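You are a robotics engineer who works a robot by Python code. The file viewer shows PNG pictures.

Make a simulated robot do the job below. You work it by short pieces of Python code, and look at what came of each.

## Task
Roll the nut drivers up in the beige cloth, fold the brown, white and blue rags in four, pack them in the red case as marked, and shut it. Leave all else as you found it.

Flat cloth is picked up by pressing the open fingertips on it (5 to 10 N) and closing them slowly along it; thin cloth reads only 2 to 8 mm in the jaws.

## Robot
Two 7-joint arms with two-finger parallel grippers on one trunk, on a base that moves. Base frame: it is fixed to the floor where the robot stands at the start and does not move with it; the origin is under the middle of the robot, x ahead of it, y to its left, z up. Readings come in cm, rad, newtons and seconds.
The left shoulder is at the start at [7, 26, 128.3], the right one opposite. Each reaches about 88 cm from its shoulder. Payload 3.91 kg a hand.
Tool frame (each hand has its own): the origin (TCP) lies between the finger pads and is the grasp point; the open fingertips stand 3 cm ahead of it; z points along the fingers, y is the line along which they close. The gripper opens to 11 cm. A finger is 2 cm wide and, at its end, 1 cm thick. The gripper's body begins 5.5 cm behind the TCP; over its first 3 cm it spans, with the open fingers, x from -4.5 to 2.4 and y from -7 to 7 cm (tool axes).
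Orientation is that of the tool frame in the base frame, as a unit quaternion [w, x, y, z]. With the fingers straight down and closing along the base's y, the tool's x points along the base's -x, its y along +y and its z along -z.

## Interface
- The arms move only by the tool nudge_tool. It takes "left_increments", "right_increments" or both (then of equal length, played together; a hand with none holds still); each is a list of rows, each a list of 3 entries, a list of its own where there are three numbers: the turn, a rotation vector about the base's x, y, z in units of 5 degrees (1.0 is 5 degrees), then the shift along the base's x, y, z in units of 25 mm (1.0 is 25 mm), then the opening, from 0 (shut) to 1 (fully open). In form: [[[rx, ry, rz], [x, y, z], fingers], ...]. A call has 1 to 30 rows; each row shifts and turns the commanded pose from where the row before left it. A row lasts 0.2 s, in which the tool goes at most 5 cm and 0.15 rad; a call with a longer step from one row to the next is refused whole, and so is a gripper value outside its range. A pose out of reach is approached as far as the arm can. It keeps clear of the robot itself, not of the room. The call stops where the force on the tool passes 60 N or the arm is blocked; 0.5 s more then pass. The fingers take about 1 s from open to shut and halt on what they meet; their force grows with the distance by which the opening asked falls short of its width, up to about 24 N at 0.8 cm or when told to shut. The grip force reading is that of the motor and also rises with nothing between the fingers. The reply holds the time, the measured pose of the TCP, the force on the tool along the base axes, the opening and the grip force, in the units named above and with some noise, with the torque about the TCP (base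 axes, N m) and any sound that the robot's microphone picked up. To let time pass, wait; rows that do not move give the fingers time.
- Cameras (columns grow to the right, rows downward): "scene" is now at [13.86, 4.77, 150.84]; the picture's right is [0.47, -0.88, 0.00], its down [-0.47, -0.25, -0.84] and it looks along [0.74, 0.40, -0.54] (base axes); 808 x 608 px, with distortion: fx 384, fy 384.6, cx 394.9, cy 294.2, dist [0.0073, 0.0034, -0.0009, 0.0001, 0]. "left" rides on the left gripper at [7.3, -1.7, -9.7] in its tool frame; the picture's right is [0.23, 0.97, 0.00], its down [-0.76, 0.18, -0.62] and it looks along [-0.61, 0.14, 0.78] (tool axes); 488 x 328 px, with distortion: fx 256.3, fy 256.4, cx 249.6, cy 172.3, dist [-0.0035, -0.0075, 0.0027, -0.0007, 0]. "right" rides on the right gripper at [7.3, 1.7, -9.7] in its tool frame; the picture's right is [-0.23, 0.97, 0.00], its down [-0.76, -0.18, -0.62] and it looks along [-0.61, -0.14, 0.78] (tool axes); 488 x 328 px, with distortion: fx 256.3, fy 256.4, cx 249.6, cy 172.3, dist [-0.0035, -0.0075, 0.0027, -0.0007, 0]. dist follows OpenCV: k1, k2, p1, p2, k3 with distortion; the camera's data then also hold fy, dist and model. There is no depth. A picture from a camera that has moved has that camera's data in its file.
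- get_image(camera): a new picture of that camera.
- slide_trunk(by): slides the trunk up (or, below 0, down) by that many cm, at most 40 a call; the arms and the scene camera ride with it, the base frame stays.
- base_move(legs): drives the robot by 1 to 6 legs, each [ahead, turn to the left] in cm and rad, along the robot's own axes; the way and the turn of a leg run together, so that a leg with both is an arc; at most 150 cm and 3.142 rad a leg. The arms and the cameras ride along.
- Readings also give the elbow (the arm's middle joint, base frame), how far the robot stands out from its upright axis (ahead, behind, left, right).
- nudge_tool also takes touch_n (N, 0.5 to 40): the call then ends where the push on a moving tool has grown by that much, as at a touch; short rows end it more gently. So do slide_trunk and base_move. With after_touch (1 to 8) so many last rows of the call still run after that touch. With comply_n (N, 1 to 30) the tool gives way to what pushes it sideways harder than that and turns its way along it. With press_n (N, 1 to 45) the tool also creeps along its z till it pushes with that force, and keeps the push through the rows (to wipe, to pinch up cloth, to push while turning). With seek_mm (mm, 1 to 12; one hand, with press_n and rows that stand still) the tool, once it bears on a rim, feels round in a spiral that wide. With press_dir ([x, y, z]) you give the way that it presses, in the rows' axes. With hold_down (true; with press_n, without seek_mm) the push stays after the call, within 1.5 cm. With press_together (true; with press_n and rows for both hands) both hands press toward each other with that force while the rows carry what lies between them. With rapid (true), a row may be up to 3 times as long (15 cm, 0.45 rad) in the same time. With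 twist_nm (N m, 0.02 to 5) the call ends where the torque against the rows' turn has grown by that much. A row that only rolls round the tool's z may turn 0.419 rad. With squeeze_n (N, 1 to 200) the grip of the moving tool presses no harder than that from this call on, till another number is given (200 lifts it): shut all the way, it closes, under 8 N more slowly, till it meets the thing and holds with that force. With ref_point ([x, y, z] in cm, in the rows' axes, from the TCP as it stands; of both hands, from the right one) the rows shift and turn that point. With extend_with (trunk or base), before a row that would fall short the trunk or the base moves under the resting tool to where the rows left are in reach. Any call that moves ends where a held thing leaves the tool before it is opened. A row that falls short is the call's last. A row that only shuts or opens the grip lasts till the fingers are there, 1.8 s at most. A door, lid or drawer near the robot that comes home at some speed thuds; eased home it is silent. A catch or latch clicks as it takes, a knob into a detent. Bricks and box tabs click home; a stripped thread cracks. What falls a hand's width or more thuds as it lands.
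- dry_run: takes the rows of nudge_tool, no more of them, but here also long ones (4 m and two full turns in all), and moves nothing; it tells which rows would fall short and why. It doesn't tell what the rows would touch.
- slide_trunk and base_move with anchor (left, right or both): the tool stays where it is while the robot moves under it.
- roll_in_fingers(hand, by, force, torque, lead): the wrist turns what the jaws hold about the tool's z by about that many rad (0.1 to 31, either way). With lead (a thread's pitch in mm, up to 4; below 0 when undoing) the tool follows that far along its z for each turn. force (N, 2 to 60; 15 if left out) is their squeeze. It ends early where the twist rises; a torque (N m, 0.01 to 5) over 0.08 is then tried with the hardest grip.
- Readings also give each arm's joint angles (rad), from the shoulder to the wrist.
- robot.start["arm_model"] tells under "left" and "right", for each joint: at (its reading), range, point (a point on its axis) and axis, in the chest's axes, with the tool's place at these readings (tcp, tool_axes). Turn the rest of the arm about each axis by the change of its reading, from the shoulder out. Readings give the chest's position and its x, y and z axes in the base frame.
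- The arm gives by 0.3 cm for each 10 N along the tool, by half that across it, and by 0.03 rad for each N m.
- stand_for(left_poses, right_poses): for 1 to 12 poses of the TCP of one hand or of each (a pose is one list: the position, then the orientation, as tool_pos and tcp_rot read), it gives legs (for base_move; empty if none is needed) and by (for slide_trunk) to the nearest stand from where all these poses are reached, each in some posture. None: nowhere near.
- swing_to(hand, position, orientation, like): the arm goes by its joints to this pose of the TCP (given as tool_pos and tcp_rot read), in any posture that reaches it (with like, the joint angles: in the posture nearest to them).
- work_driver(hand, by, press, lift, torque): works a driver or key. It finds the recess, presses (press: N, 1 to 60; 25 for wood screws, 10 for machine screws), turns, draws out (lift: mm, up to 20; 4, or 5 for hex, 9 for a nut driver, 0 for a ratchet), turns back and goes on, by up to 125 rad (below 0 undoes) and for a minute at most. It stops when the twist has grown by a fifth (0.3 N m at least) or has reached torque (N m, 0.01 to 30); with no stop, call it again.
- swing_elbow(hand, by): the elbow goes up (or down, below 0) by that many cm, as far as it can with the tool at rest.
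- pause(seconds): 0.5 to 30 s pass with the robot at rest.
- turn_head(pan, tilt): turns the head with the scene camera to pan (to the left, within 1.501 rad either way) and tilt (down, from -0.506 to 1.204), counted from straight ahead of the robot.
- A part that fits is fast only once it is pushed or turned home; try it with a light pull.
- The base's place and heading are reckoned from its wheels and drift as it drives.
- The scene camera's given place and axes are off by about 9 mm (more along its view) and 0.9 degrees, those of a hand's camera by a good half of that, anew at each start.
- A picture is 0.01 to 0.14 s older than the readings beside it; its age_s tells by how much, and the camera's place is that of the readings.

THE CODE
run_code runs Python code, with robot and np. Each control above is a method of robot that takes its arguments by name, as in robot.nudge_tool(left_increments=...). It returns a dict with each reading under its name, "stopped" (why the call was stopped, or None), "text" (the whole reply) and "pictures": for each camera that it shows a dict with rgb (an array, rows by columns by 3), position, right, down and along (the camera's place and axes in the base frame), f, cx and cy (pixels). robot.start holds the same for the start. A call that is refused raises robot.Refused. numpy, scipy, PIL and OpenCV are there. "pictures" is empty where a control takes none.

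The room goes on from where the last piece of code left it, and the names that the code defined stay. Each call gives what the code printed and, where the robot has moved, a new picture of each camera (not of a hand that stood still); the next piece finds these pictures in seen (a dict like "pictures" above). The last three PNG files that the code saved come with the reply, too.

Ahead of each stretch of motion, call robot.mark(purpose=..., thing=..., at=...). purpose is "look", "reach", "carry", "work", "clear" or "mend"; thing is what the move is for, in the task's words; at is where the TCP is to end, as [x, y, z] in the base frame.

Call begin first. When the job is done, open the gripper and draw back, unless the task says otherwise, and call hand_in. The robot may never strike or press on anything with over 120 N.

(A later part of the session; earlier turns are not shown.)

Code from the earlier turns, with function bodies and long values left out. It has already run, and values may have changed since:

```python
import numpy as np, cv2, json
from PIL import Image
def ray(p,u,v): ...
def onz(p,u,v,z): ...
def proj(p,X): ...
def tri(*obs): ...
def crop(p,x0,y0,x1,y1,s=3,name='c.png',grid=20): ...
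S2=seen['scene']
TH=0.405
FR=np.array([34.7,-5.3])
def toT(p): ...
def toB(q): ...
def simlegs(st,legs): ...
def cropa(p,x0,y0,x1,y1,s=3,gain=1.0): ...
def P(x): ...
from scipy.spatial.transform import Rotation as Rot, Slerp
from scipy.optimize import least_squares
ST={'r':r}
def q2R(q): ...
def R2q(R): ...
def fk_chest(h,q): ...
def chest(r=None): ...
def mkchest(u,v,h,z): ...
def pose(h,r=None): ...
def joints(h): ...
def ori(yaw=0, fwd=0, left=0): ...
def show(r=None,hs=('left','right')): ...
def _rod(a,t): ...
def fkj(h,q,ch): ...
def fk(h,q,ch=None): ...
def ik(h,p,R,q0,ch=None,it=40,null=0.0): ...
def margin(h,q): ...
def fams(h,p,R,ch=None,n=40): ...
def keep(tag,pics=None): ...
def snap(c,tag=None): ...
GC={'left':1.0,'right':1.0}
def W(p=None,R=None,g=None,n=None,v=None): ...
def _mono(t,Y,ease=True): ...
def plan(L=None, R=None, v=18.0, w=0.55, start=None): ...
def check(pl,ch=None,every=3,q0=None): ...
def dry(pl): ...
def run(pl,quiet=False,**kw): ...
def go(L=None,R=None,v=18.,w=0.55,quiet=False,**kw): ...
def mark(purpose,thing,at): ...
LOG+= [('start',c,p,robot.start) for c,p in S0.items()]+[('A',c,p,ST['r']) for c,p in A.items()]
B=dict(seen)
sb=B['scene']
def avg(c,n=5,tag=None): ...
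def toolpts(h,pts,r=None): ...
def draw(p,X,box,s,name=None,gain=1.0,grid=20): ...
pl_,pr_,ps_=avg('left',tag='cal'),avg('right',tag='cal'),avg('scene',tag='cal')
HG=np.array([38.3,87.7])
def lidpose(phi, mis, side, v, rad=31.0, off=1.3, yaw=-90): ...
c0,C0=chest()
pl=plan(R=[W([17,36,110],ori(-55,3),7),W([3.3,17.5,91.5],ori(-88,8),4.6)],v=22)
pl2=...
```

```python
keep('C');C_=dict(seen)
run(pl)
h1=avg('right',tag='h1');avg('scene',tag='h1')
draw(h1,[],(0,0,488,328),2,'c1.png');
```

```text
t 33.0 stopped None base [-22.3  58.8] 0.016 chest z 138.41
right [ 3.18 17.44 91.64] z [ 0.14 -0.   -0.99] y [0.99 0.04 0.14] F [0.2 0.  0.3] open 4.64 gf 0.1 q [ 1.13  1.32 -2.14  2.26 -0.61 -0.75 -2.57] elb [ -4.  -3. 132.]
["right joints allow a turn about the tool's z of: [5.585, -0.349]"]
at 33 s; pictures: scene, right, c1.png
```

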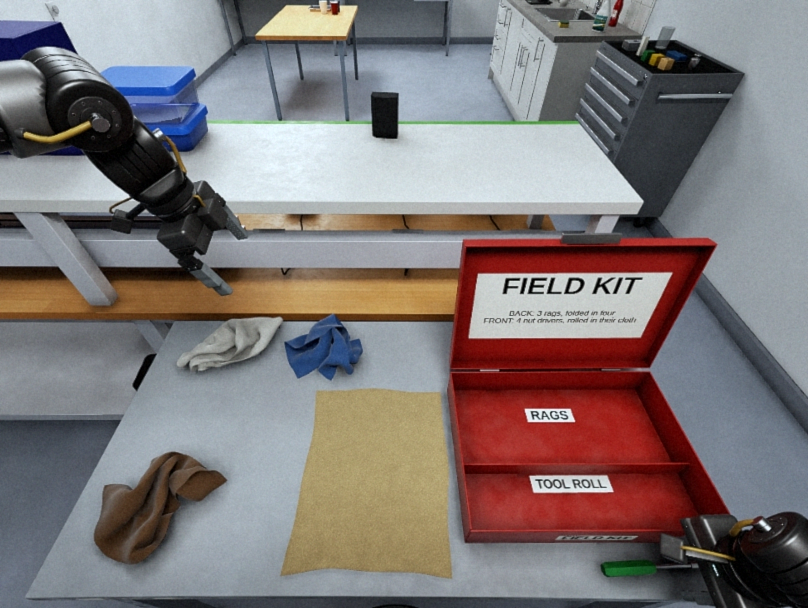

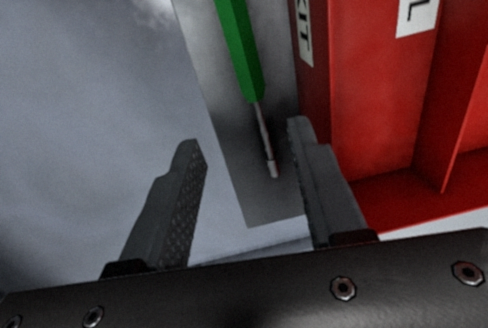

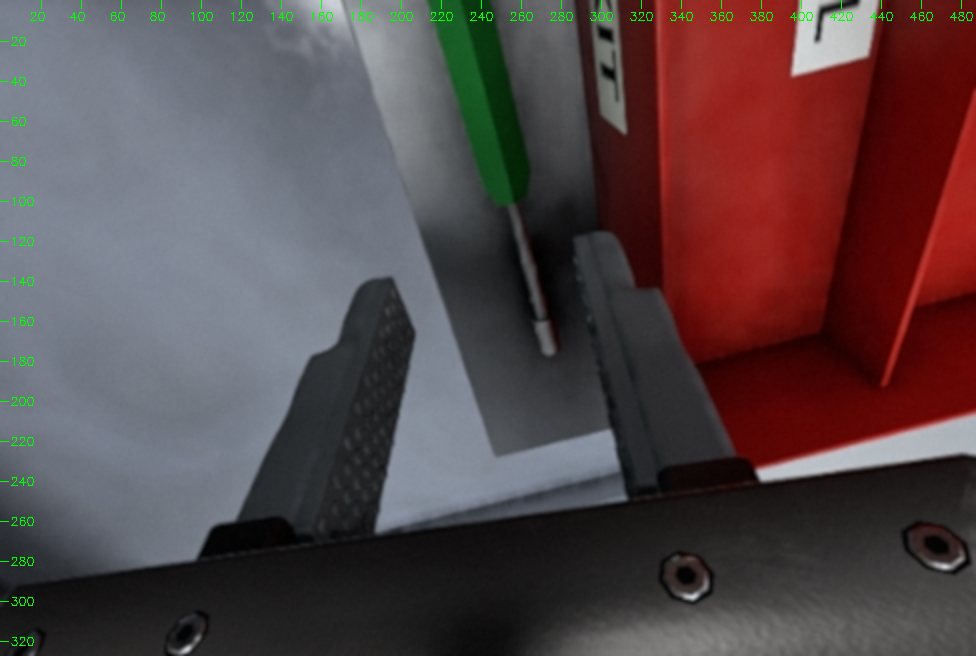

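```python
IM={'sB':ps_,'sC':LOG[-1][2],'lB':B['left'],'l1':pl_,'lC':C_['left'],'rB':pr_,'rC':C_['right'],'r1':h1}
RD={'sB':[x for x in LOG if x[2] is ps_][0][3],'sC':LOG[-1][3],'lB':[x for x in LOG if x[2] is B['left']][0][3],'l1':[x for x in LOG if x[2] is pl_][0][3],'lC':[x for x in LOG if x[2] is C_['left']][0][3],'rB':[x for x in LOG if x[2] is pr_][0][3],'rC':[x for x in LOG if x[2] is C_['right']][0][3],'r1':ST['r']}
OBS={
'clBL':{'sB':(309,366),'sC':(316,390),'lB':(86,92),'l1':(186,49),'lC':(189,17),'rB':(347,88),'rC':(334,70)},
'clBR':{'sB':(445,368),'sC':(442,392),'l1':(182,166),'lC':(185,136),'rB':(206,116),'rC':(212,95)},
'clFL':{'sB':(266,562),'sC':(281,575)},
'clFR':{'sB':(459,565),'sC':(452,578),'lC':(16,122)},
'tFR':{'sC':(768,602),'r1':(247,227)},
'tBL':{'sB':(157,295),'sC':(172,321),'lB':(258,195)},
'rgBL':{'sB':(537,384),'sC':(525,408),'rB':(114,119),'rC':(133,101)},
'rgBR':{'sB':(586,384),'sC':(571,409),'rB':(72,130),'rC':(96,110)},
'rgFL':{'sB':(541,398),'sC':(527,421),'rB':(107,104),'rC':(127,87)},
'rgFR':{'sB':(592,398),'sC':(575,422),'rB':(64,115),'rC':(88,96)},
'trBL':{'sB':(545,454),'sC':(530,475),'rB':(83,43),'rC':(109,35)},
'trBR':{'sB':(629,454),'sC':(607,475),'r1':(434,28),'rC':(45,52),'rB':(7,63)},
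'trFL':{'sB':(550,472),'sC':(534,492),'rB':(75,24),'rC':(101,16)},
'trFR':{'sB':(638,472),'sC':(614,492),'r1':(395,37),'rC':(37,35)},
'llBL':{'sB':(476,305),'sC':(468,338),'rB':(176,182),'rC':(186,149)},
'llBR':{'sB':(673,305),'sC':(643,338),'rC':(38,185)},
'llTL':{'sB':(486,228),'sC':(477,273),'rC':(177,219)},
'fkBR':{'sB':(660,524),'sC':(632,541),'r1':(298,54)},
'fkTR':{'sB':(668,517),'sC':(638,535),'r1':(312,66)},
'csBLb':{'l1':(185,173),'lC':(187,141),'rB':(199,121),'rC':(206,99)},
}
def sheet(OBS,IM,name,half=8,s=7):
    tiles=[]
    for f,o in OBS.items():
        for k,(u,v) in o.items():
            im=IM[k]['rgb'];M=np.array([[s,0,half*s-u*s],[0,s,half*s-v*s]],float)
            t=cv2.warpAffine(im,M,(2*half*s,2*half*s),flags=cv2.INTER_CUBIC).astype(float);t=np.clip(t*min(2.5,230/max(1,t.max())),0,255).astype(np.uint8)
            cv2.circle(t,(half*s,half*s),2,(255,0,255),-1);cv2.putText(t,f+' '+k,(2,11),0,0.4,(0,255,0),1);t[-1]=0;t[:,-1]=0;tiles.append(t)
    while len(tiles)%11: tiles.append(tiles[0]*0)
    Image.fromarray(np.vstack([np.hstack(tiles[i:i+11]) for i in range(0,len(tiles),11)])).save(name)
def subpix(im,u,v,w=3):
    g=cv2.cvtColor(im,cv2.COLOR_RGB2GRAY).astype(np.float32);c=np.array([[[u,v]]],np.float32)
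    cv2.cornerSubPix(g,c,(w,w),(-1,-1),(3,30,0.01));return tuple(float(x) for x in c[0,0])
sheet(OBS,IM,'c1.png')
```

```text
at 33 s; pictures: c1.png
```

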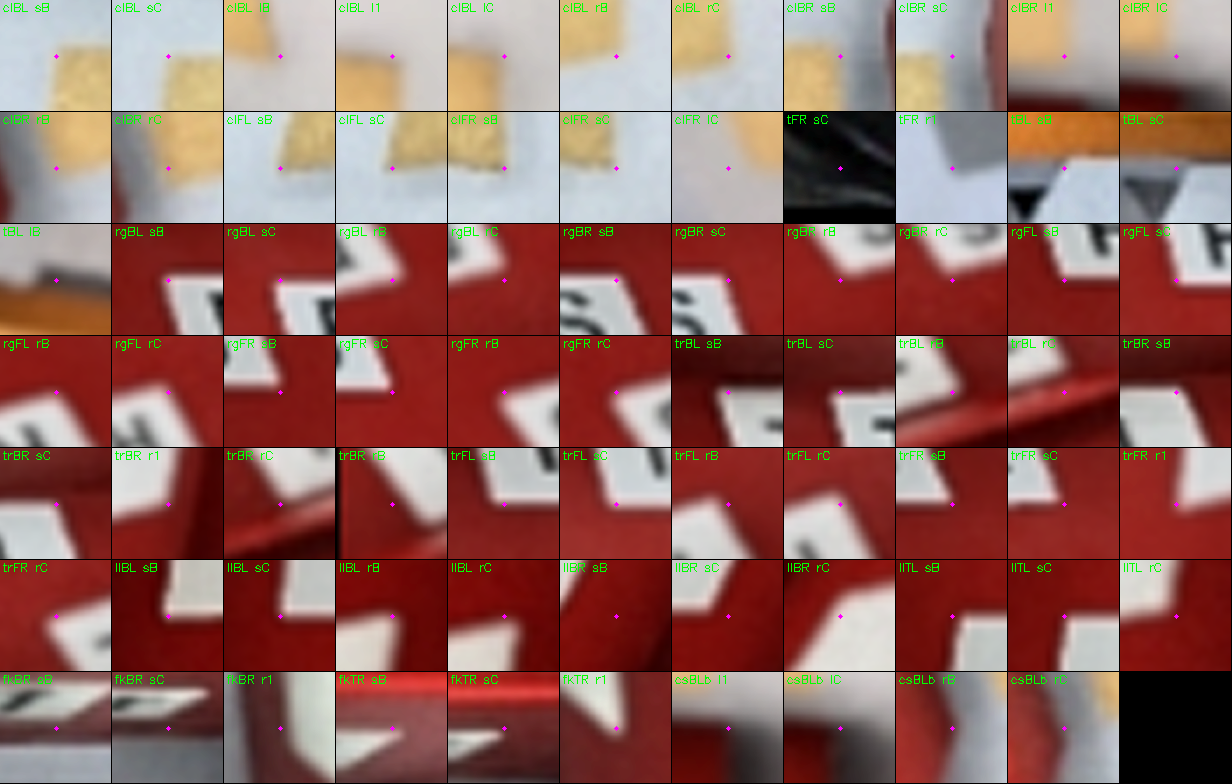

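```python
for f,k in [('tFR','sC'),('llBR','sB'),('clFR','lC'),('tBL','lB')]: OBS[f].pop(k,None)
for f in ('fkBR','csBLb','tFR','tBL'): OBS.pop(f)
OBS['trBR']['rB']=(8,66);OBS['trBR']['r1']=(433,28);OBS['llBR']['sC']=(641,337);OBS['llBR']['rC']=(38,182.5);OBS['trBL']['rC']=(110,32)
for f,o in OBS.items():
    for k in o:
        im=IM[k]['rgb']
        if f.startswith('cl'): g=np.clip(128+2*(im[...,0].astype(int)-im[...,2]),0,255).astype(np.uint8);im=np.dstack([g]*3)
        else: im=np.dstack([im[...,1]]*3)
        n=subpix(np.ascontiguousarray(im),*o[k],w=4 if f.startswith('cl') else 3)
        if np.hypot(n[0]-o[k][0],n[1]-o[k][1])<3: o[k]=n
sheet(OBS,IM,'c1.png')
a=np.vstack([np.hstack([draw(pl_,[],(110,95,170,155),8,gain=1.6,grid=10),draw(pl_,[],(310,135,370,195),8,gain=1.6,grid=10)]),np.hstack([draw(pr_,[],(110,135,170,195),8,gain=1.8,grid=10),draw(pr_,[],(335,90,395,150),8,gain=1.8,grid=10)])]);Image.fromarray(a).save('c2.png')
a=np.hstack([draw(h1,[],(165,125,225,185),8,gain=2,grid=10),draw(h1,[],(265,105,325,185-20),8,gain=2,grid=10)]);Image.fromarray(a).save('c3.png')
```

```text
at 33 s; pictures: c1.png, c2.png, c3.png
```

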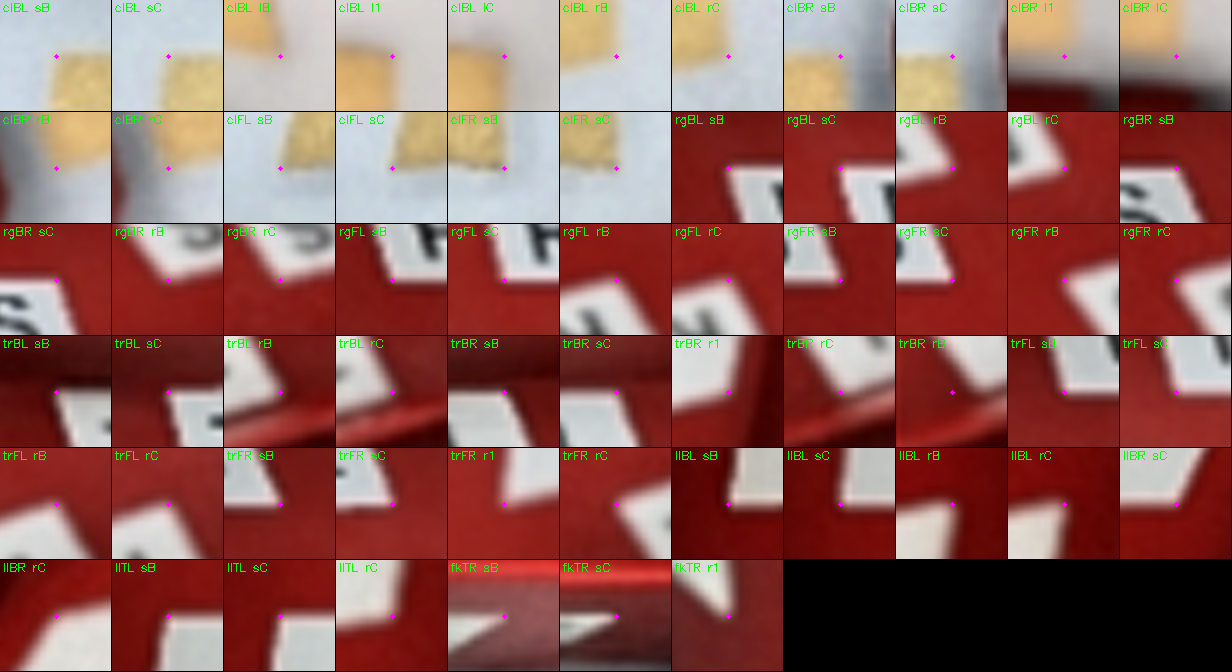

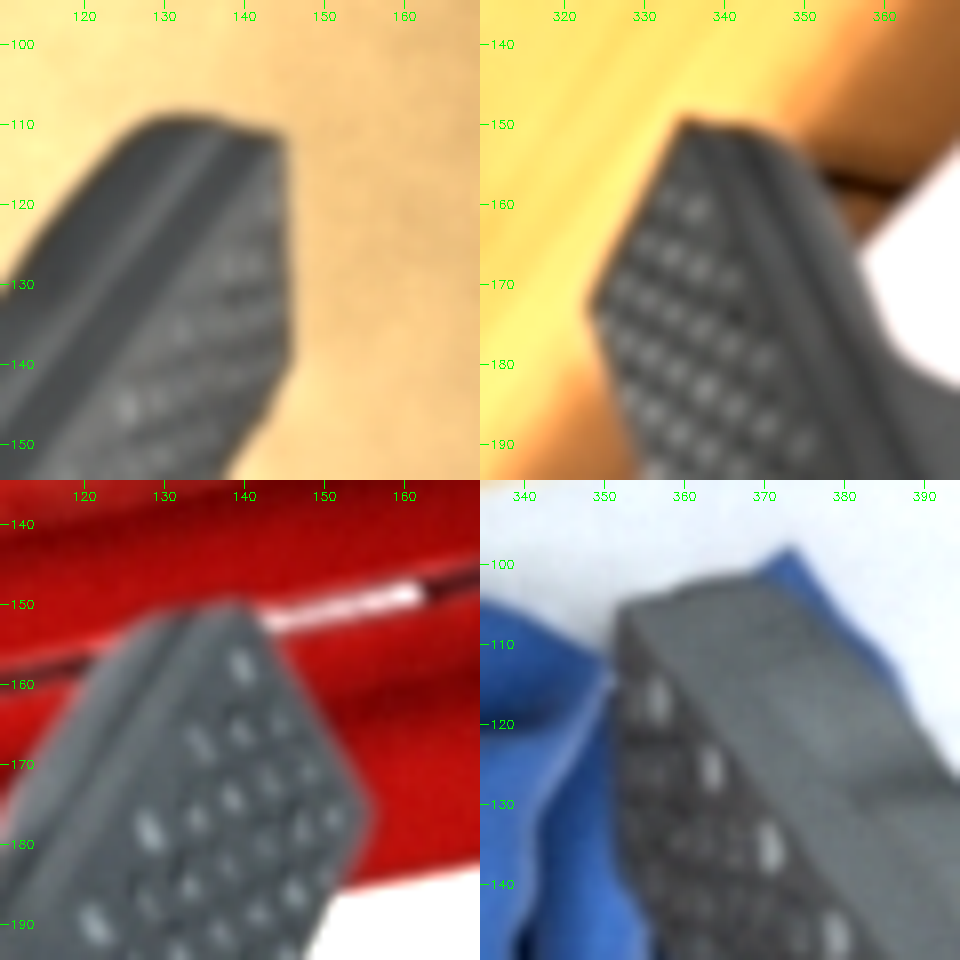

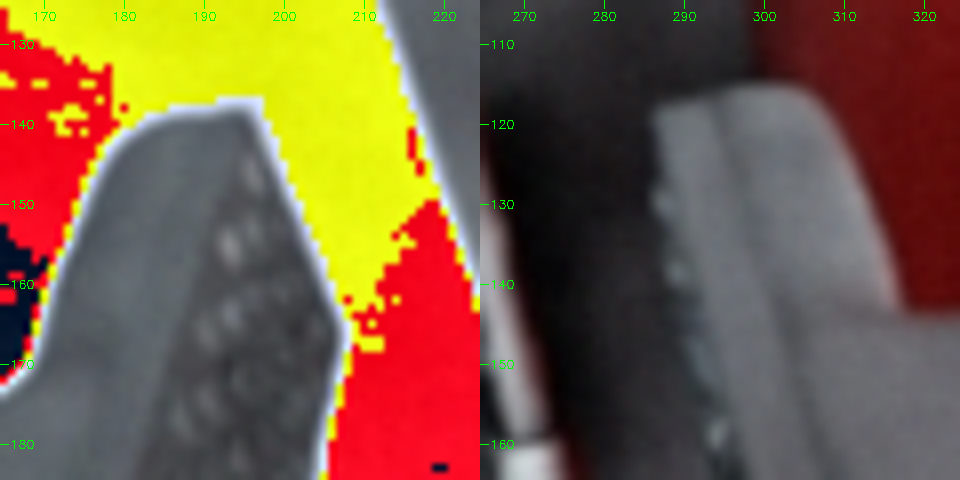

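```python
def cropa(p,x0,y0,x1,y1,s=3,gain=1.0):
    return np.array(Image.fromarray(np.clip(p['rgb'][y0:y1,x0:x1].astype(float)*gain,0,255).astype(np.uint8)).resize(((x1-x0)*s,(y1-y0)*s),Image.BICUBIC))
OBS['trBR'].pop('rB',None)
CAM={'s':'scene','l':'left','r':'right'}
CAL={c:np.zeros(6) for c in CAM.values()}
def corr(p,c,cal=None):
    x=(cal or CAL)[c];M=np.array([p['right'],p['down'],p['along']]).T;M2=M@cv2.Rodrigues(x[3:].copy())[0]
    q=dict(p);q['position']=np.array(p['position'])+M@x[:3];q['right'],q['down'],q['along']=M2.T;return q
# (picture, hand, x sign, y, u, v)
FT=[('l1','left',1,-5.5,145,111),('l1','left',-1,-5.5,146.3,139.5),('l1','left',1,5.5,334.5,149),('l1','left',-1,5.5,323,172.5),
('rB','right',1,-5.5,140,149),('rB','right',-1,-5.5,156.5,176),('rB','right',1,5.5,351.5,105),('rB','right',-1,5.5,351.5,138),
('r1','right',1,-2.32,195.5,137.5),('r1','right',-1,-2.32,207.5,166),('r1','right',1,2.32,286,117.5),
('sB','right',-1,5.5,332.5,283),('sB','right',1,5.5,331.8,294),('sB','right',1,-5.5,429,294),('sB','left',1,-5.5,224,294.5),('sB','left',-1,-5.5,232,291),('sB','left',1,5.5,237.5,238.5),('sB','left',-1,5.5,247,236)]
FT=[f for f in FT if not (f[0]=='sB' and f[2]==-1 and f[1]=='right')]
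PLANE={}   # feature -> group of equal height
def ba(verbose=True):
    fs=list(OBS);X0=np.array([tri(*[(corr(IM[k],CAM[k[0]]),*uv) for k,uv in OBS[f].items()])[0] for f in fs])
    def res(x,rep=False):
        cal={c:x[6*i:6*i+6] for i,c in enumerate(CAL)};w,zt=x[18:20];X=x[20:].reshape(-1,3);pc={k:corr(p,CAM[k[0]],cal) for k,p in IM.items()};e=[]
        for f,Xf in zip(fs,X):
            for k,uv in OBS[f].items():
                d=proj(pc[k],Xf)[0]-uv;e+=list(d/0.6)
                if rep and np.hypot(*d)>1.3: print(f,k,d.round(1))
        for k,h,sx,y,u,v in FT:
            d=proj(pc[k],toolpts(h,[[sx*w,y,zt]],RD[k]))[0]-(u,v);e+=list(d/1.2)
            if rep and np.hypot(*d)>1.5: print('tip',k,h,sx,y,d.round(1))
        for pre in ('cl',('rg','tr')):
            z=np.array([Xf[2] for f,Xf in zip(fs,X) if f.startswith(pre)]);e+=list((z-z.mean())/0.1)
        for c in cal: s=1 if c=='scene' else 0.6;e+=list(cal[c][:3]/(0.6*s))+list(cal[c][3:]/(0.01*s))
        e+=[(w-0.95)/0.1,(zt-2.95)/0.1]
        return np.array(e)
    s=least_squares(res,np.r_[np.concatenate(list(CAL.values())),0.95,2.95,X0.ravel()],loss='soft_l1');x=s.x;res(x,verbose)
    for i,c in enumerate(CAL): CAL[c]=x[6*i:6*i+6].copy();print(c,CAL[c][:3].round(2),np.degrees(CAL[c][3:]).round(2))
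    print('w,zt',x[18:20].round(2),'cost',round(s.cost,1))
    return {f:toT(X) for f,X in zip(fs,x[20:].reshape(-1,3))}
FX=ba()
for f,X in FX.items(): print(f,X.round(2))
```

```text
tip r1 right 1 -2.32 [ 1.6 -0.3]
tip sB left 1 -5.5 [-2.  -4.9]
tip sB left -1 -5.5 [ 0.2 -3.2]
scene [-0.17  0.45  0.44] [ 0.35 -0.11 -0.14]
left [ 0.48 -0.29 -0.54] [ 0.22 -0.28  0.13]
right [ 0.24 -0.4   1.09] [0.38 0.05 0.23]
w,zt [0.94 2.92] cost 19.1
clBL [37.05 77.97 80.04]
clBR [37.31 49.77 80.04]
clFL [ 2.76 78.26 80.04]
clFR [ 2.98 49.94 80.04]
rgBL [33.64 31.42 80.03]
rgBR [33.95 21.35 80.03]
rgFL [30.54 31.35 80.04]
rgFR [30.86 21.25 80.04]
trBL [19.48 33.55 80.04]
trBR [19.95 18.44 80.06]
trFL [16.47 33.46 80.03]
trFR [16.92 18.33 80.03]
llBL [41.8  44.81 94.22]
llBR [42.93  8.59 93.92]
llTL [ 44.81  44.77 109.81]
fkTR [ 8.88 18.97 84.14]
at 33 s; pictures: none, as the robot has not moved
```

```python
ZT=79.85
def cp(c,n=4,tag=None):
    p=corr(avg(c,n,tag),c);p['cam']=c;return p
def G(p,u,v,z=ZT): return toT(onz(p,u,v,z)).round(2)
def T3(*obs): X,e=tri(*obs);return toT(X).round(2),e
def pj(p,X): return proj(p,np.array([toB(x) for x in np.atleast_2d(np.array(X,float))]))
def top(p,u0,u1,v0,v1,z=80.,s=20,name=None,gain=1.0,step=5,pts=()):
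    # top view: u up, v to the left
    U,V=np.meshgrid(u1-np.arange(int((u1-u0)*s))/s,v1-np.arange(int((v1-v0)*s))/s,indexing='ij')
    X=np.stack([FR[0]+U*np.cos(TH)-V*np.sin(TH),FR[1]+U*np.sin(TH)+V*np.cos(TH),0*U+z],-1)-p['position']
    a,b,c=X@p['right'],X@p['down'],X@p['along'];ok=c>1;c=np.where(ok,c,1);x,y=a/c,b/c;r2=x*x+y*y;k1,k2,p1,p2,_=p['dist'];f=1+k1*r2+k2*r2*r2
    mu=p['f']*(x*f+2*p1*x*y+p2*(r2+2*x*x))+p['cx'];mv=p['fy']*(y*f+p1*(r2+2*y*y)+2*p2*x*y)+p['cy'];mu[~ok|(r2>3)]=-50
    im=cv2.remap(np.clip(p['rgb'].astype(float)*gain,0,255).astype(np.uint8),mu.astype(np.float32),mv.astype(np.float32),cv2.INTER_CUBIC)
    for u in np.arange(np.ceil(u0/step)*step,u1,step):
        Y=int((u1-u)*s);cv2.putText(im,'%g'%u,(2,Y+4),0,0.45,(0,255,0),1)
        for v in np.arange(np.ceil(v0/step)*step,v1,step): cv2.drawMarker(im,(int((v1-v)*s),Y),(0,255,0),cv2.MARKER_CROSS,5,1)
    for v in np.arange(np.ceil(v0/step)*step,v1,step): cv2.putText(im,'%g'%v,(int((v1-v)*s)-9,12),0,0.45,(0,255,0),1)
    for q in pts: cv2.circle(im,(int((v1-q[1])*s),int((u1-q[0])*s)),4,(255,0,255),1)
    if name: Image.fromarray(im).save(name)
    return im
h1c=corr(h1,'right');sBc=corr(ps_,'scene');sCc=corr(IM['sC'],'scene')
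print('tip',T3((h1c,273.5,177),(sBc,743,551)),'handle front',T3((h1c,254.5,101),(sBc,690,553)))
a=np.vstack([top(h1c,-2,12,0,30,81,35,gain=1.5,step=2),top(sBc,-2,12,0,30,81,35,step=2)]);Image.fromarray(a).save('c1.png')
print('wall base',G(h1c,289,0),G(h1c,299,110),'table FR',G(h1c,247,227.5))
print('rim',[G(h1c,u,v,87.4) for u,v in ((329,10),(330.5,130))], 'divider end',T3((h1c,441,192),(sBc,723,440)))
```

```text
tip (array([ 5.39,  9.63, 82.62]), [0.0, 0.0]) handle front (array([ 5.06, 16.68, 81.76]), [0.01, 0.01])
wall base [ 8.83 22.4  79.85] [ 8.91 14.1  79.85] table FR [ 1.49  0.6  79.85]
rim [array([ 8.68, 22.41, 87.4 ]), array([ 8.75, 16.14, 87.4 ])] divider end (array([20.66,  4.84, 84.76]), [0.02, 0.02])
at 33 s; pictures: c1.png
```

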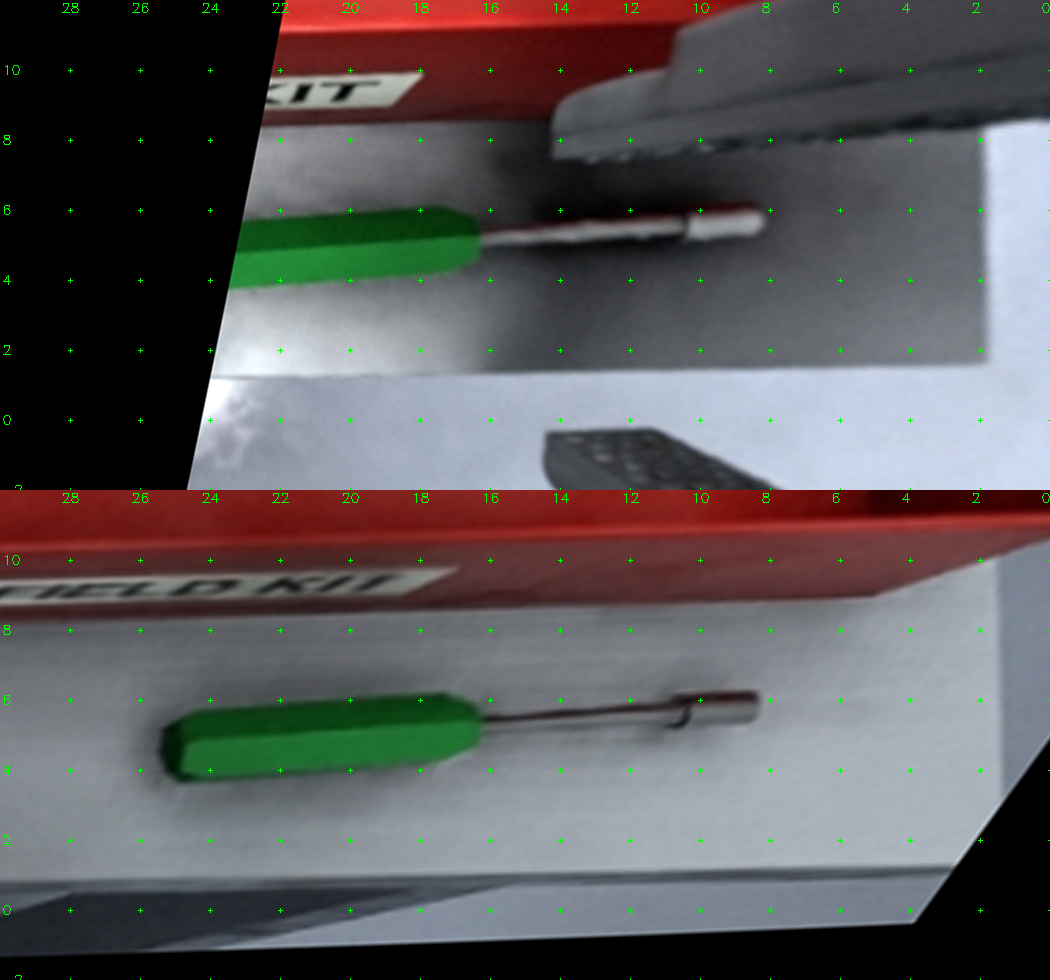

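```python
def TW(tip,R,g=None,n=None,v=None): return W(np.array(tip,float)-3*R[:,2],R,g,n,v)
def tip(h): p,R=pose(h);return p+3*R[:,2]
Rg=ori(-86.5,5)
mark("reach","the green nut driver",[4.7,18.8,83.3])
pl=plan(R=[TW([4.5,18.6,84.5],Rg,3.7,v=12),TW([4.95,18.8,80.3],Rg,3.7,v=7),W(n=1)]);run(pl)
go(R=[W(g=0,n=1)])
```

```text
t 34.4 stopped None base [-22.3  58.8] 0.016 chest z 138.21
right [ 4.7  18.85 83.27] z [ 0.09  0.   -1.  ] y [0.99 0.06 0.09] F [0.2 0.2 0.3] open 3.74 gf 0.1 q [ 1.    1.11 -2.17  2.   -0.45 -0.67 -2.62] elb [  1.   0. 126.]
["right joints allow a turn about the tool's z of: [5.76, -0.349]"]
t 35.2 stopped None base [-22.3  58.8] 0.016 chest z 138.21
right [ 4.64 18.86 83.26] z [ 0.09  0.   -1.  ] y [0.99 0.06 0.09] F [ 0.2 -0.1  0.3] open 2.13 gf 23.7 q [ 1.    1.11 -2.17  2.   -0.45 -0.68 -2.62] elb [  1.   0. 126.]
["right joints allow a turn about the tool's z of: [5.76, -0.349]"]
at 35 s; pictures: scene, right
```

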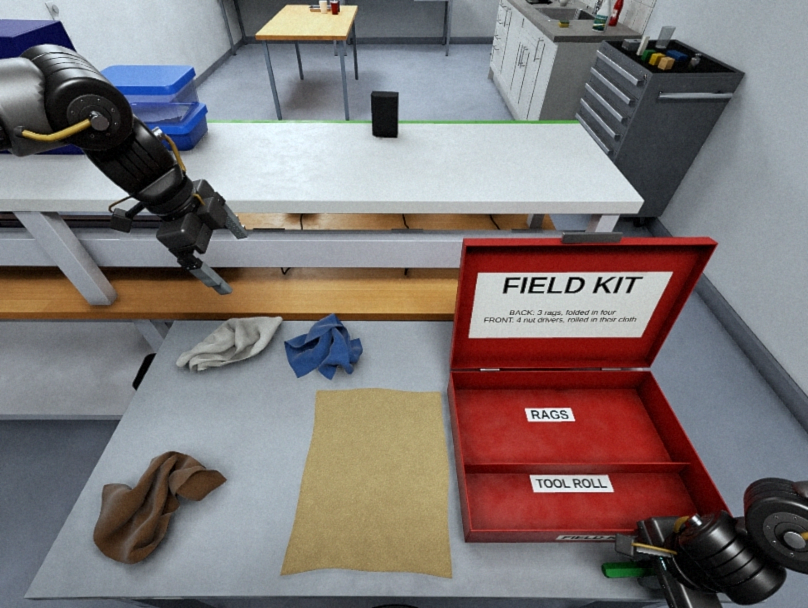

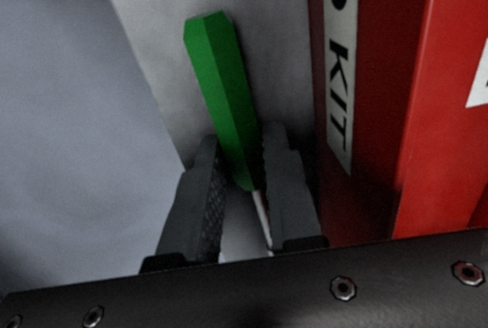

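```python
Rp=ori(-270,0)@Rot.from_rotvec([0,0,0]).as_matrix()
wp=[TW([4.6,20.5,90],ori(-92,4)),TW([10,38,94],ori(-180,0)),TW([14.3,57,90.5],ori(-262,0)),TW([14.8,61.2,83],ori(-270,0),v=14),TW([14.8,61.2,80.6],ori(-270,0),v=6)]
pl=plan(R=wp,v=20,w=0.72);check(pl);dry(pl)
```

```text
right rows 30 worst (np.float64(0.0), 30) min margin 0.1 q end [ 1.08 -0.09 -1.95  1.38 -1.15 -0.42  1.5 ] elbow [ -2.  -2. 120.] [ 22.  40. 132.]
DRY(x1): ['every row is in reach']
at 35 s; pictures: scene
```

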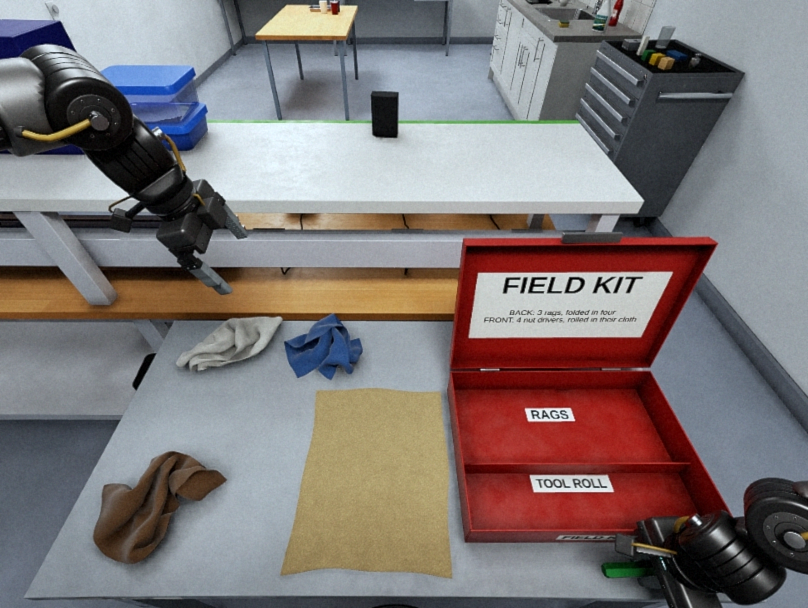

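```python
mark("carry","the green nut driver",[14.8,61.2,83.6])
run(pl)
```

```text
t 41.6 stopped None base [-22.3  58.8] 0.016 chest z 138.23
right [14.86 61.24 83.56] z [ 0.  0. -1.] y [-1. -0. -0.] F [ 0.1  0.1 -0.5] open 2.13 gf 23.9 q [ 1.13 -0.12 -2.04  1.4  -1.09 -0.36  1.54] elb [ 18.  41. 121.]
["right joints allow a turn about the tool's z of: [1.745, -4.887]"]
at 42 s; pictures: scene, right
```

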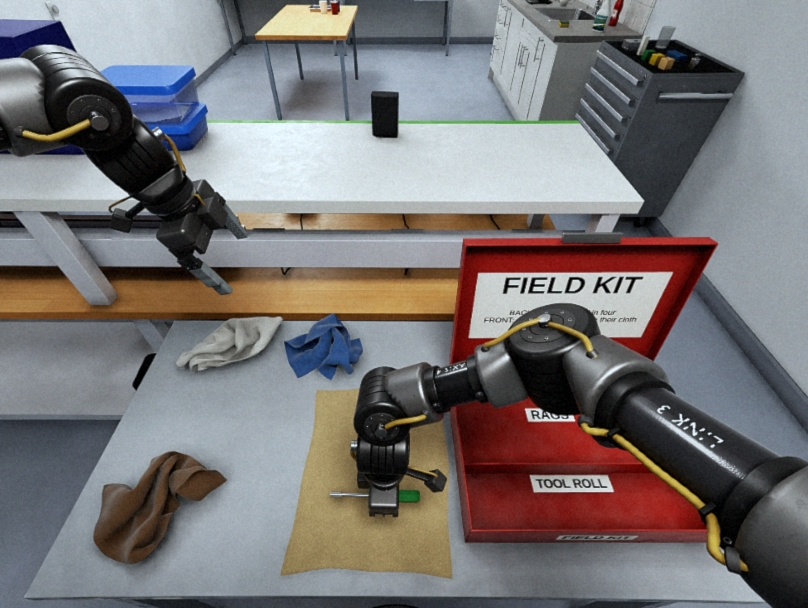

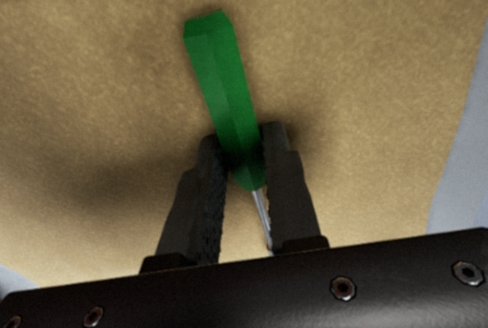

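```python
sC=IM['sC']
a=np.vstack([draw(ps_,[],(445,325,695,360),5,gain=1.3,grid=10),draw(sC,[],(430,352,680,387),5,gain=1.3,grid=10),draw(pr_,[],(0,130,250,190),5,gain=1.3,grid=10),draw(IM['rC'],[],(0,105,250,165),5,gain=1.3,grid=10)]);Image.fromarray(a).save('c1.png')
a=np.vstack([draw(ps_,[],(455,165,767,210),4,gain=1.2,grid=10),draw(sC,[],(435,220,747,265),4,gain=1.2,grid=10),draw(IM['rC'],[],(0,215,312,295),4,gain=1.3,grid=10)]);Image.fromarray(a).save('c2.png')
a=np.hstack([draw(IM['lC'],[],(160,130,260,240),6,gain=1.6,grid=10),draw(pl_,[],(160,140,260,250),6,gain=1.6,grid=10)]);Image.fromarray(a).save('c3.png')
```

```text
at 42 s; pictures: c1.png, c2.png, c3.png
```

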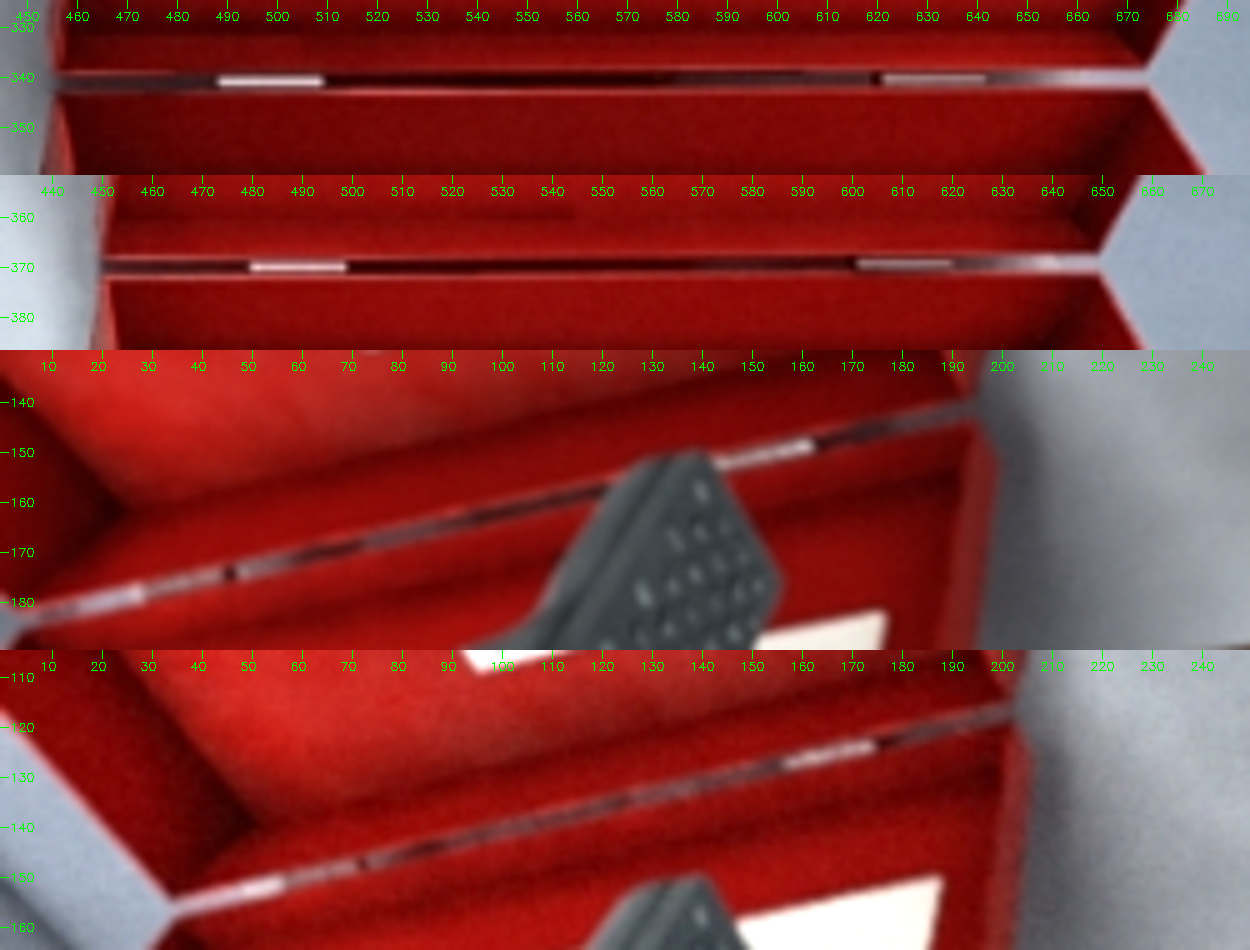

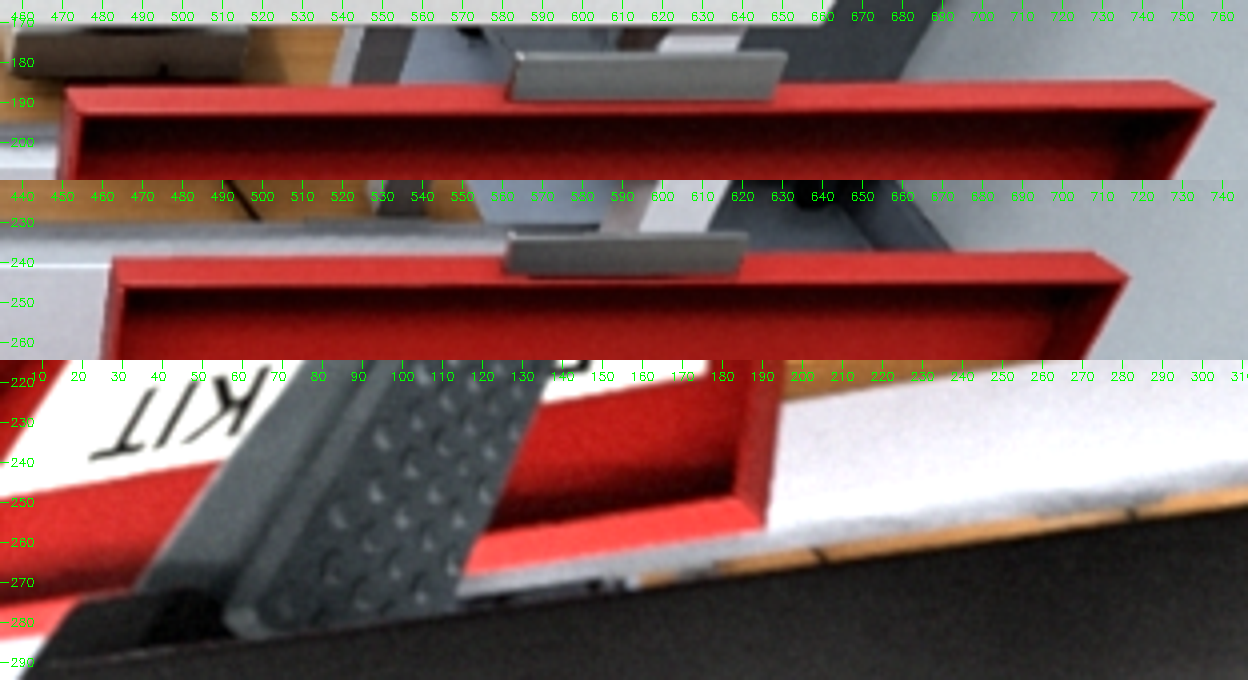

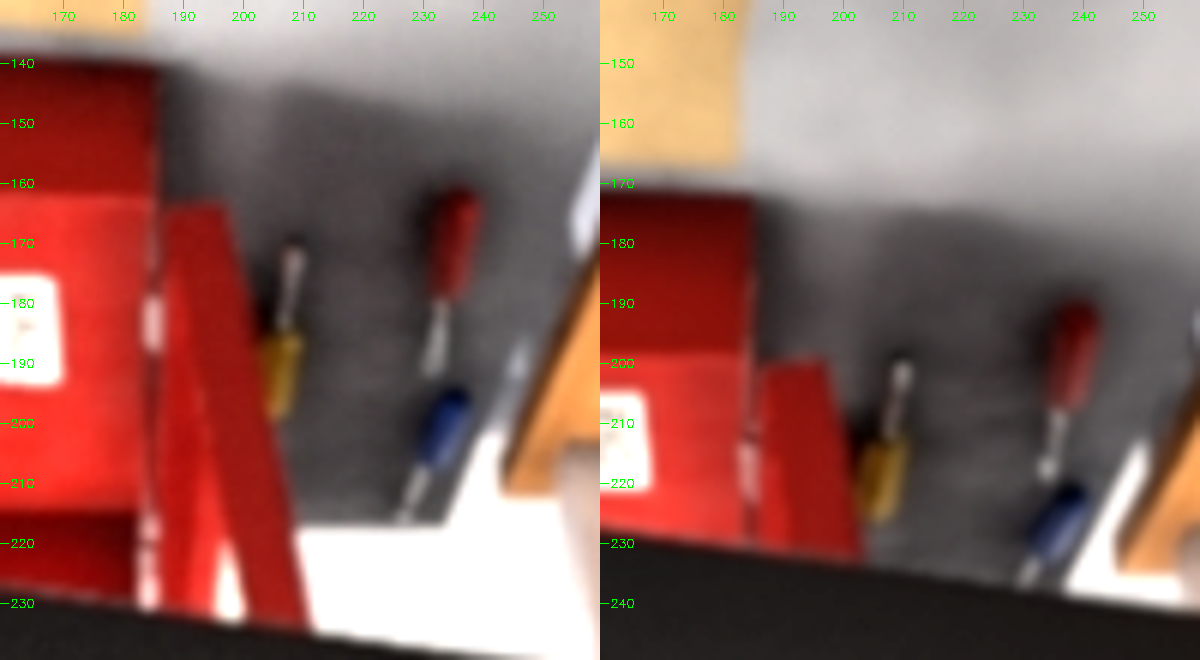

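```python
PC={k:corr(p,CAM[k[0]]) for k,p in IM.items()}
def TT(**o): return T3(*[(PC[k],*uv) for k,uv in o.items()])
print('hinge L left end',TT(sB=(488,340.8),sC=(479.5,370),rB=(162.5,148.7),rC=(174.5,123.7),lC=(185,179),l1=(184,212.5)))
print('hinge L right end',TT(sB=(509.3,340.8),sC=(499,370),rC=(156.5,127.5),lC=(184.8,188),l1=(184.5,223)))
print('hinge R left end',TT(sB=(620.5,340.2),sC=(600.8,369.5),rB=(47,174),rC=(73,147),lC=(184.5,215)))
print('gap R',TT(sB=(674,340.3),sC=(649.5,369.3),rC=(34.5,156.5),rB=(3.5,184)))
print('gap L',TT(sB=(456,341.3),sC=(450.3,370),rC=(202,116.5),rB=(194,141.5)))
print('lid TL rim',TT(sB=(474,192),sC=(465,245.7),rC=(183.5,248.5)))
print('lid TL back',TT(sB=(471,186.5),sC=(462.5,238.7),rC=(190.7,256.3)))
print('lid TR rim',TT(sB=(758,190),sC=(716.5,243.7)))
print('lid TR back',TT(sB=(747,184.7),sC=(707.7,237.3)))
print('lip top L',TT(sB=(584,178.8),sC=(562.3,233.5)),'R',TT(sB=(651.2,178),sC=(621.3,233)))
print('lip root L',TT(sB=(582.3,189.6),sC=(561,243.5)),'R',TT(sB=(647.8,189.2),sC=(619,243)))
print('lid bottom back',TT(lC=(196.7,163.5),l1=(197,199.5)),TT(lC=(187,163.7),l1=(186.5,200)))
for n,o in dict(ytip=dict(lC=(208.5,170.5),l1=(210,199.5)),yfront=dict(lC=(207,185),l1=(207.5,213)),yend=dict(lC=(205,199),l1=(205.5,226)),rend=dict(lC=(236.5,161.5),l1=(239.5,190.5)),rfront=dict(lC=(233.5,179.5),l1=(236,207.5)),rtip=dict(lC=(231.5,192),l1=(234,219)),bend=dict(lC=(235.5,195),l1=(238.5,220.5)),bfront=dict(lC=(230.5,207),l1=(232.5,232.5)),btip=dict(lC=(226,217))).items():
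    print(n,[G(PC[k],*uv,80.9) for k,uv in o.items()])
print('table BR',G(PC['lC'],234,217.5),G(PC['lC'],243.5,200))
print('wood corner',TT(lC=(243,212),l1=(245.5,234)))
```

```text
hinge L left end (array([38.52, 41.68, 87.33]), [0.06, 0.05, 0.1, 0.13, 0.13, 0.26])
hinge L right end (array([38.55, 37.53, 87.64]), [0.08, 0.15, 0.05, 0.05, 0.28])
hinge R left end (array([40.01, 14.61, 85.57]), [0.56, 0.32, 0.37, 0.13, 1.23])
gap R (array([39.69,  4.89, 87.1 ]), [0.03, 0.03, 0.08, 0.05])
gap L (array([38.24, 48.05, 87.5 ]), [0.04, 0.02, 0.04, 0.05])
lid TL rim (array([ 43.24,  48.31, 117.39]), [0.07, 0.04, 0.1])
lid TL back (array([ 45.63,  48.41, 117.  ]), [0.01, 0.06, 0.07])
lid TR rim (array([ 44.66,   5.72, 117.34]), [0.02, 0.02])
lid TR back (array([ 47.01,   5.63, 116.9 ]), [0.04, 0.04])
lip top L (array([ 45.3 ,  31.73, 118.67]), [0.03, 0.03]) R (array([ 45.27,  21.93, 118.9 ]), [0.06, 0.06])
lip root L (array([ 43.76,  32.11, 117.74]), [0.0, 0.0]) R (array([ 44.19,  22.25, 117.64]), [0.01, 0.01])
lid bottom back (array([40.87, 48.24, 87.16]), [0.04, 0.04]) (array([38.63, 47.99, 87.2 ]), [0.05, 0.05])
ytip [array([45.09, 36.88, 80.9 ]), array([45.21, 37.21, 80.9 ])]
yfront [array([45.54, 28.95, 80.9 ]), array([45.46, 29.09, 80.9 ])]
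yend [array([45.87, 19.92, 80.9 ]), array([45.88, 19.72, 80.9 ])]
rend [array([52.42, 41.99, 80.9 ]), array([52.27, 42.35, 80.9 ])]
rfront [array([53.37, 32.75, 80.9 ]), array([53.29, 32.83, 80.9 ])]
rtip [array([54.19, 25.14, 80.9 ]), array([54.24, 25.05, 80.9 ])]
bend [array([55.96, 23.23, 80.9 ]), array([55.94, 23.94, 80.9 ])]
bfront [array([55.87, 14.34, 80.9 ]), array([55.89, 14.04, 80.9 ])]
btip [array([55.65,  5.8 , 80.9 ])]
table BR [59.5   3.18 79.85] [60.12 18.   79.85]
wood corner (array([63.94,  1.91, 76.66]), [0.01, 0.01])
at 42 s; pictures: none, as the robot has not moved
```

```python
CY=0.0336;RC=Rot.from_rotvec([0,0,CY]).as_matrix();H0=np.array([38.93,26.7,87.35])
def lidtip(phi,mis,side,dv=0.3,rad=31.3,off=1.0):
    a=np.radians(phi);e=np.array([-np.cos(a),0,np.sin(a)]);nrm=np.array([np.sin(a),0,np.cos(a)])
    t=H0+RC@(rad*e+off*nrm+np.array([0,dv,0]))
    R=RC@Rot.from_rotvec([0,-np.radians(90-phi+mis),0]).as_matrix()@Rot.from_rotvec([np.radians(side),0,0]).as_matrix()@ori(-270)
    return t,R
def misf(phi): return np.interp(phi,[0,70,100],[-4,0,14])
def LW(phi,g=None,n=None,v=None,side=42,**k): return TW(*lidtip(phi,misf(phi),side,**k),g=g,n=n,v=v)
app=[TW([14.8,60.5,90],ori(-270),3.2,v=16),TW([27,40,117],ori(-270,3,20),3.2),TW(lidtip(100,14,42,rad=35.5,dv=-2.5)[0]+[-3,0,0.5],lidtip(100,14,42)[1],3.2),LW(100,3.0,rad=35,dv=-2.0,v=10)]
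GC['right']=3.2/11
pl=plan(R=app+[LW(100,1.4)]+[LW(ph) for ph in np.arange(95,-1,-5)],v=20);check(pl);dry(pl)
GC['right']=0
```

```text
right rows 44 worst (np.float64(0.0), 44) min margin 0.19 q end [-0.04  0.99 -1.52  1.41  1.14  0.67 -0.55] elbow [-15.  -5. 115.] [ 23.  40. 147.]
DRY(x2): ['every row is in reach']
at 42 s; pictures: scene
```

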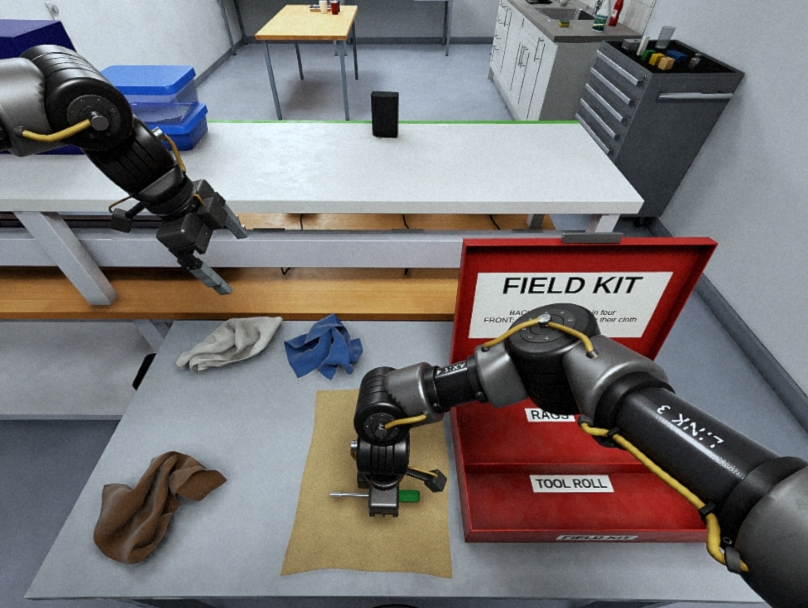

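```python
mark("clear","the green nut driver",[14.8,60.5,93])
go(R=[W(g=3.2,n=1)],quiet=True)
mark("reach","the red case's lid",app[-1]['p'])
go(R=app,v=22)
h2=cp('right',tag='h2');s2=cp('scene',tag='h2')
def lidpts(phi,L):
    a=np.radians(phi);e=np.array([-np.cos(a),0,np.sin(a)]);nrm=np.array([np.sin(a),0,np.cos(a)])
    return np.array([H0+RC@(r_*e+o_*nrm+np.array([0,dv,0])) for r_,o_,dv in L])
LP=[(r_,o_,dv) for r_,o_ in ((30.4,0.8),(32.2,0.8),(32.2,1.2)) for dv in (-4.7,5.3)]+[(30.4,o_,dv) for o_ in (0,2.4) for dv in (-10,0,10,21.6)]
def TB(X): return np.array([toB(x) for x in np.atleast_2d(X)])
draw(h2,TB(lidpts(100,LP)),(100,0,420,260),4,'c1.png',1.3);
```

```text
t 46.9 stopped None base [-22.3  58.8] 0.016 chest z 138.29
right [ 45.97  22.88 123.89] z [ 0.03  0.67 -0.74] y [-1.   -0.03 -0.07] F [1.8 1.6 1.7] open 2.93 gf 0.1 q [ 1.83  0.51 -2.31  0.61 -1.02  1.34  0.37] elb [ 19.  17. 145.]
["right joints allow a turn about the tool's z of: [2.793, -4.014]"]
at 47 s; pictures: scene, right, c1.png
```

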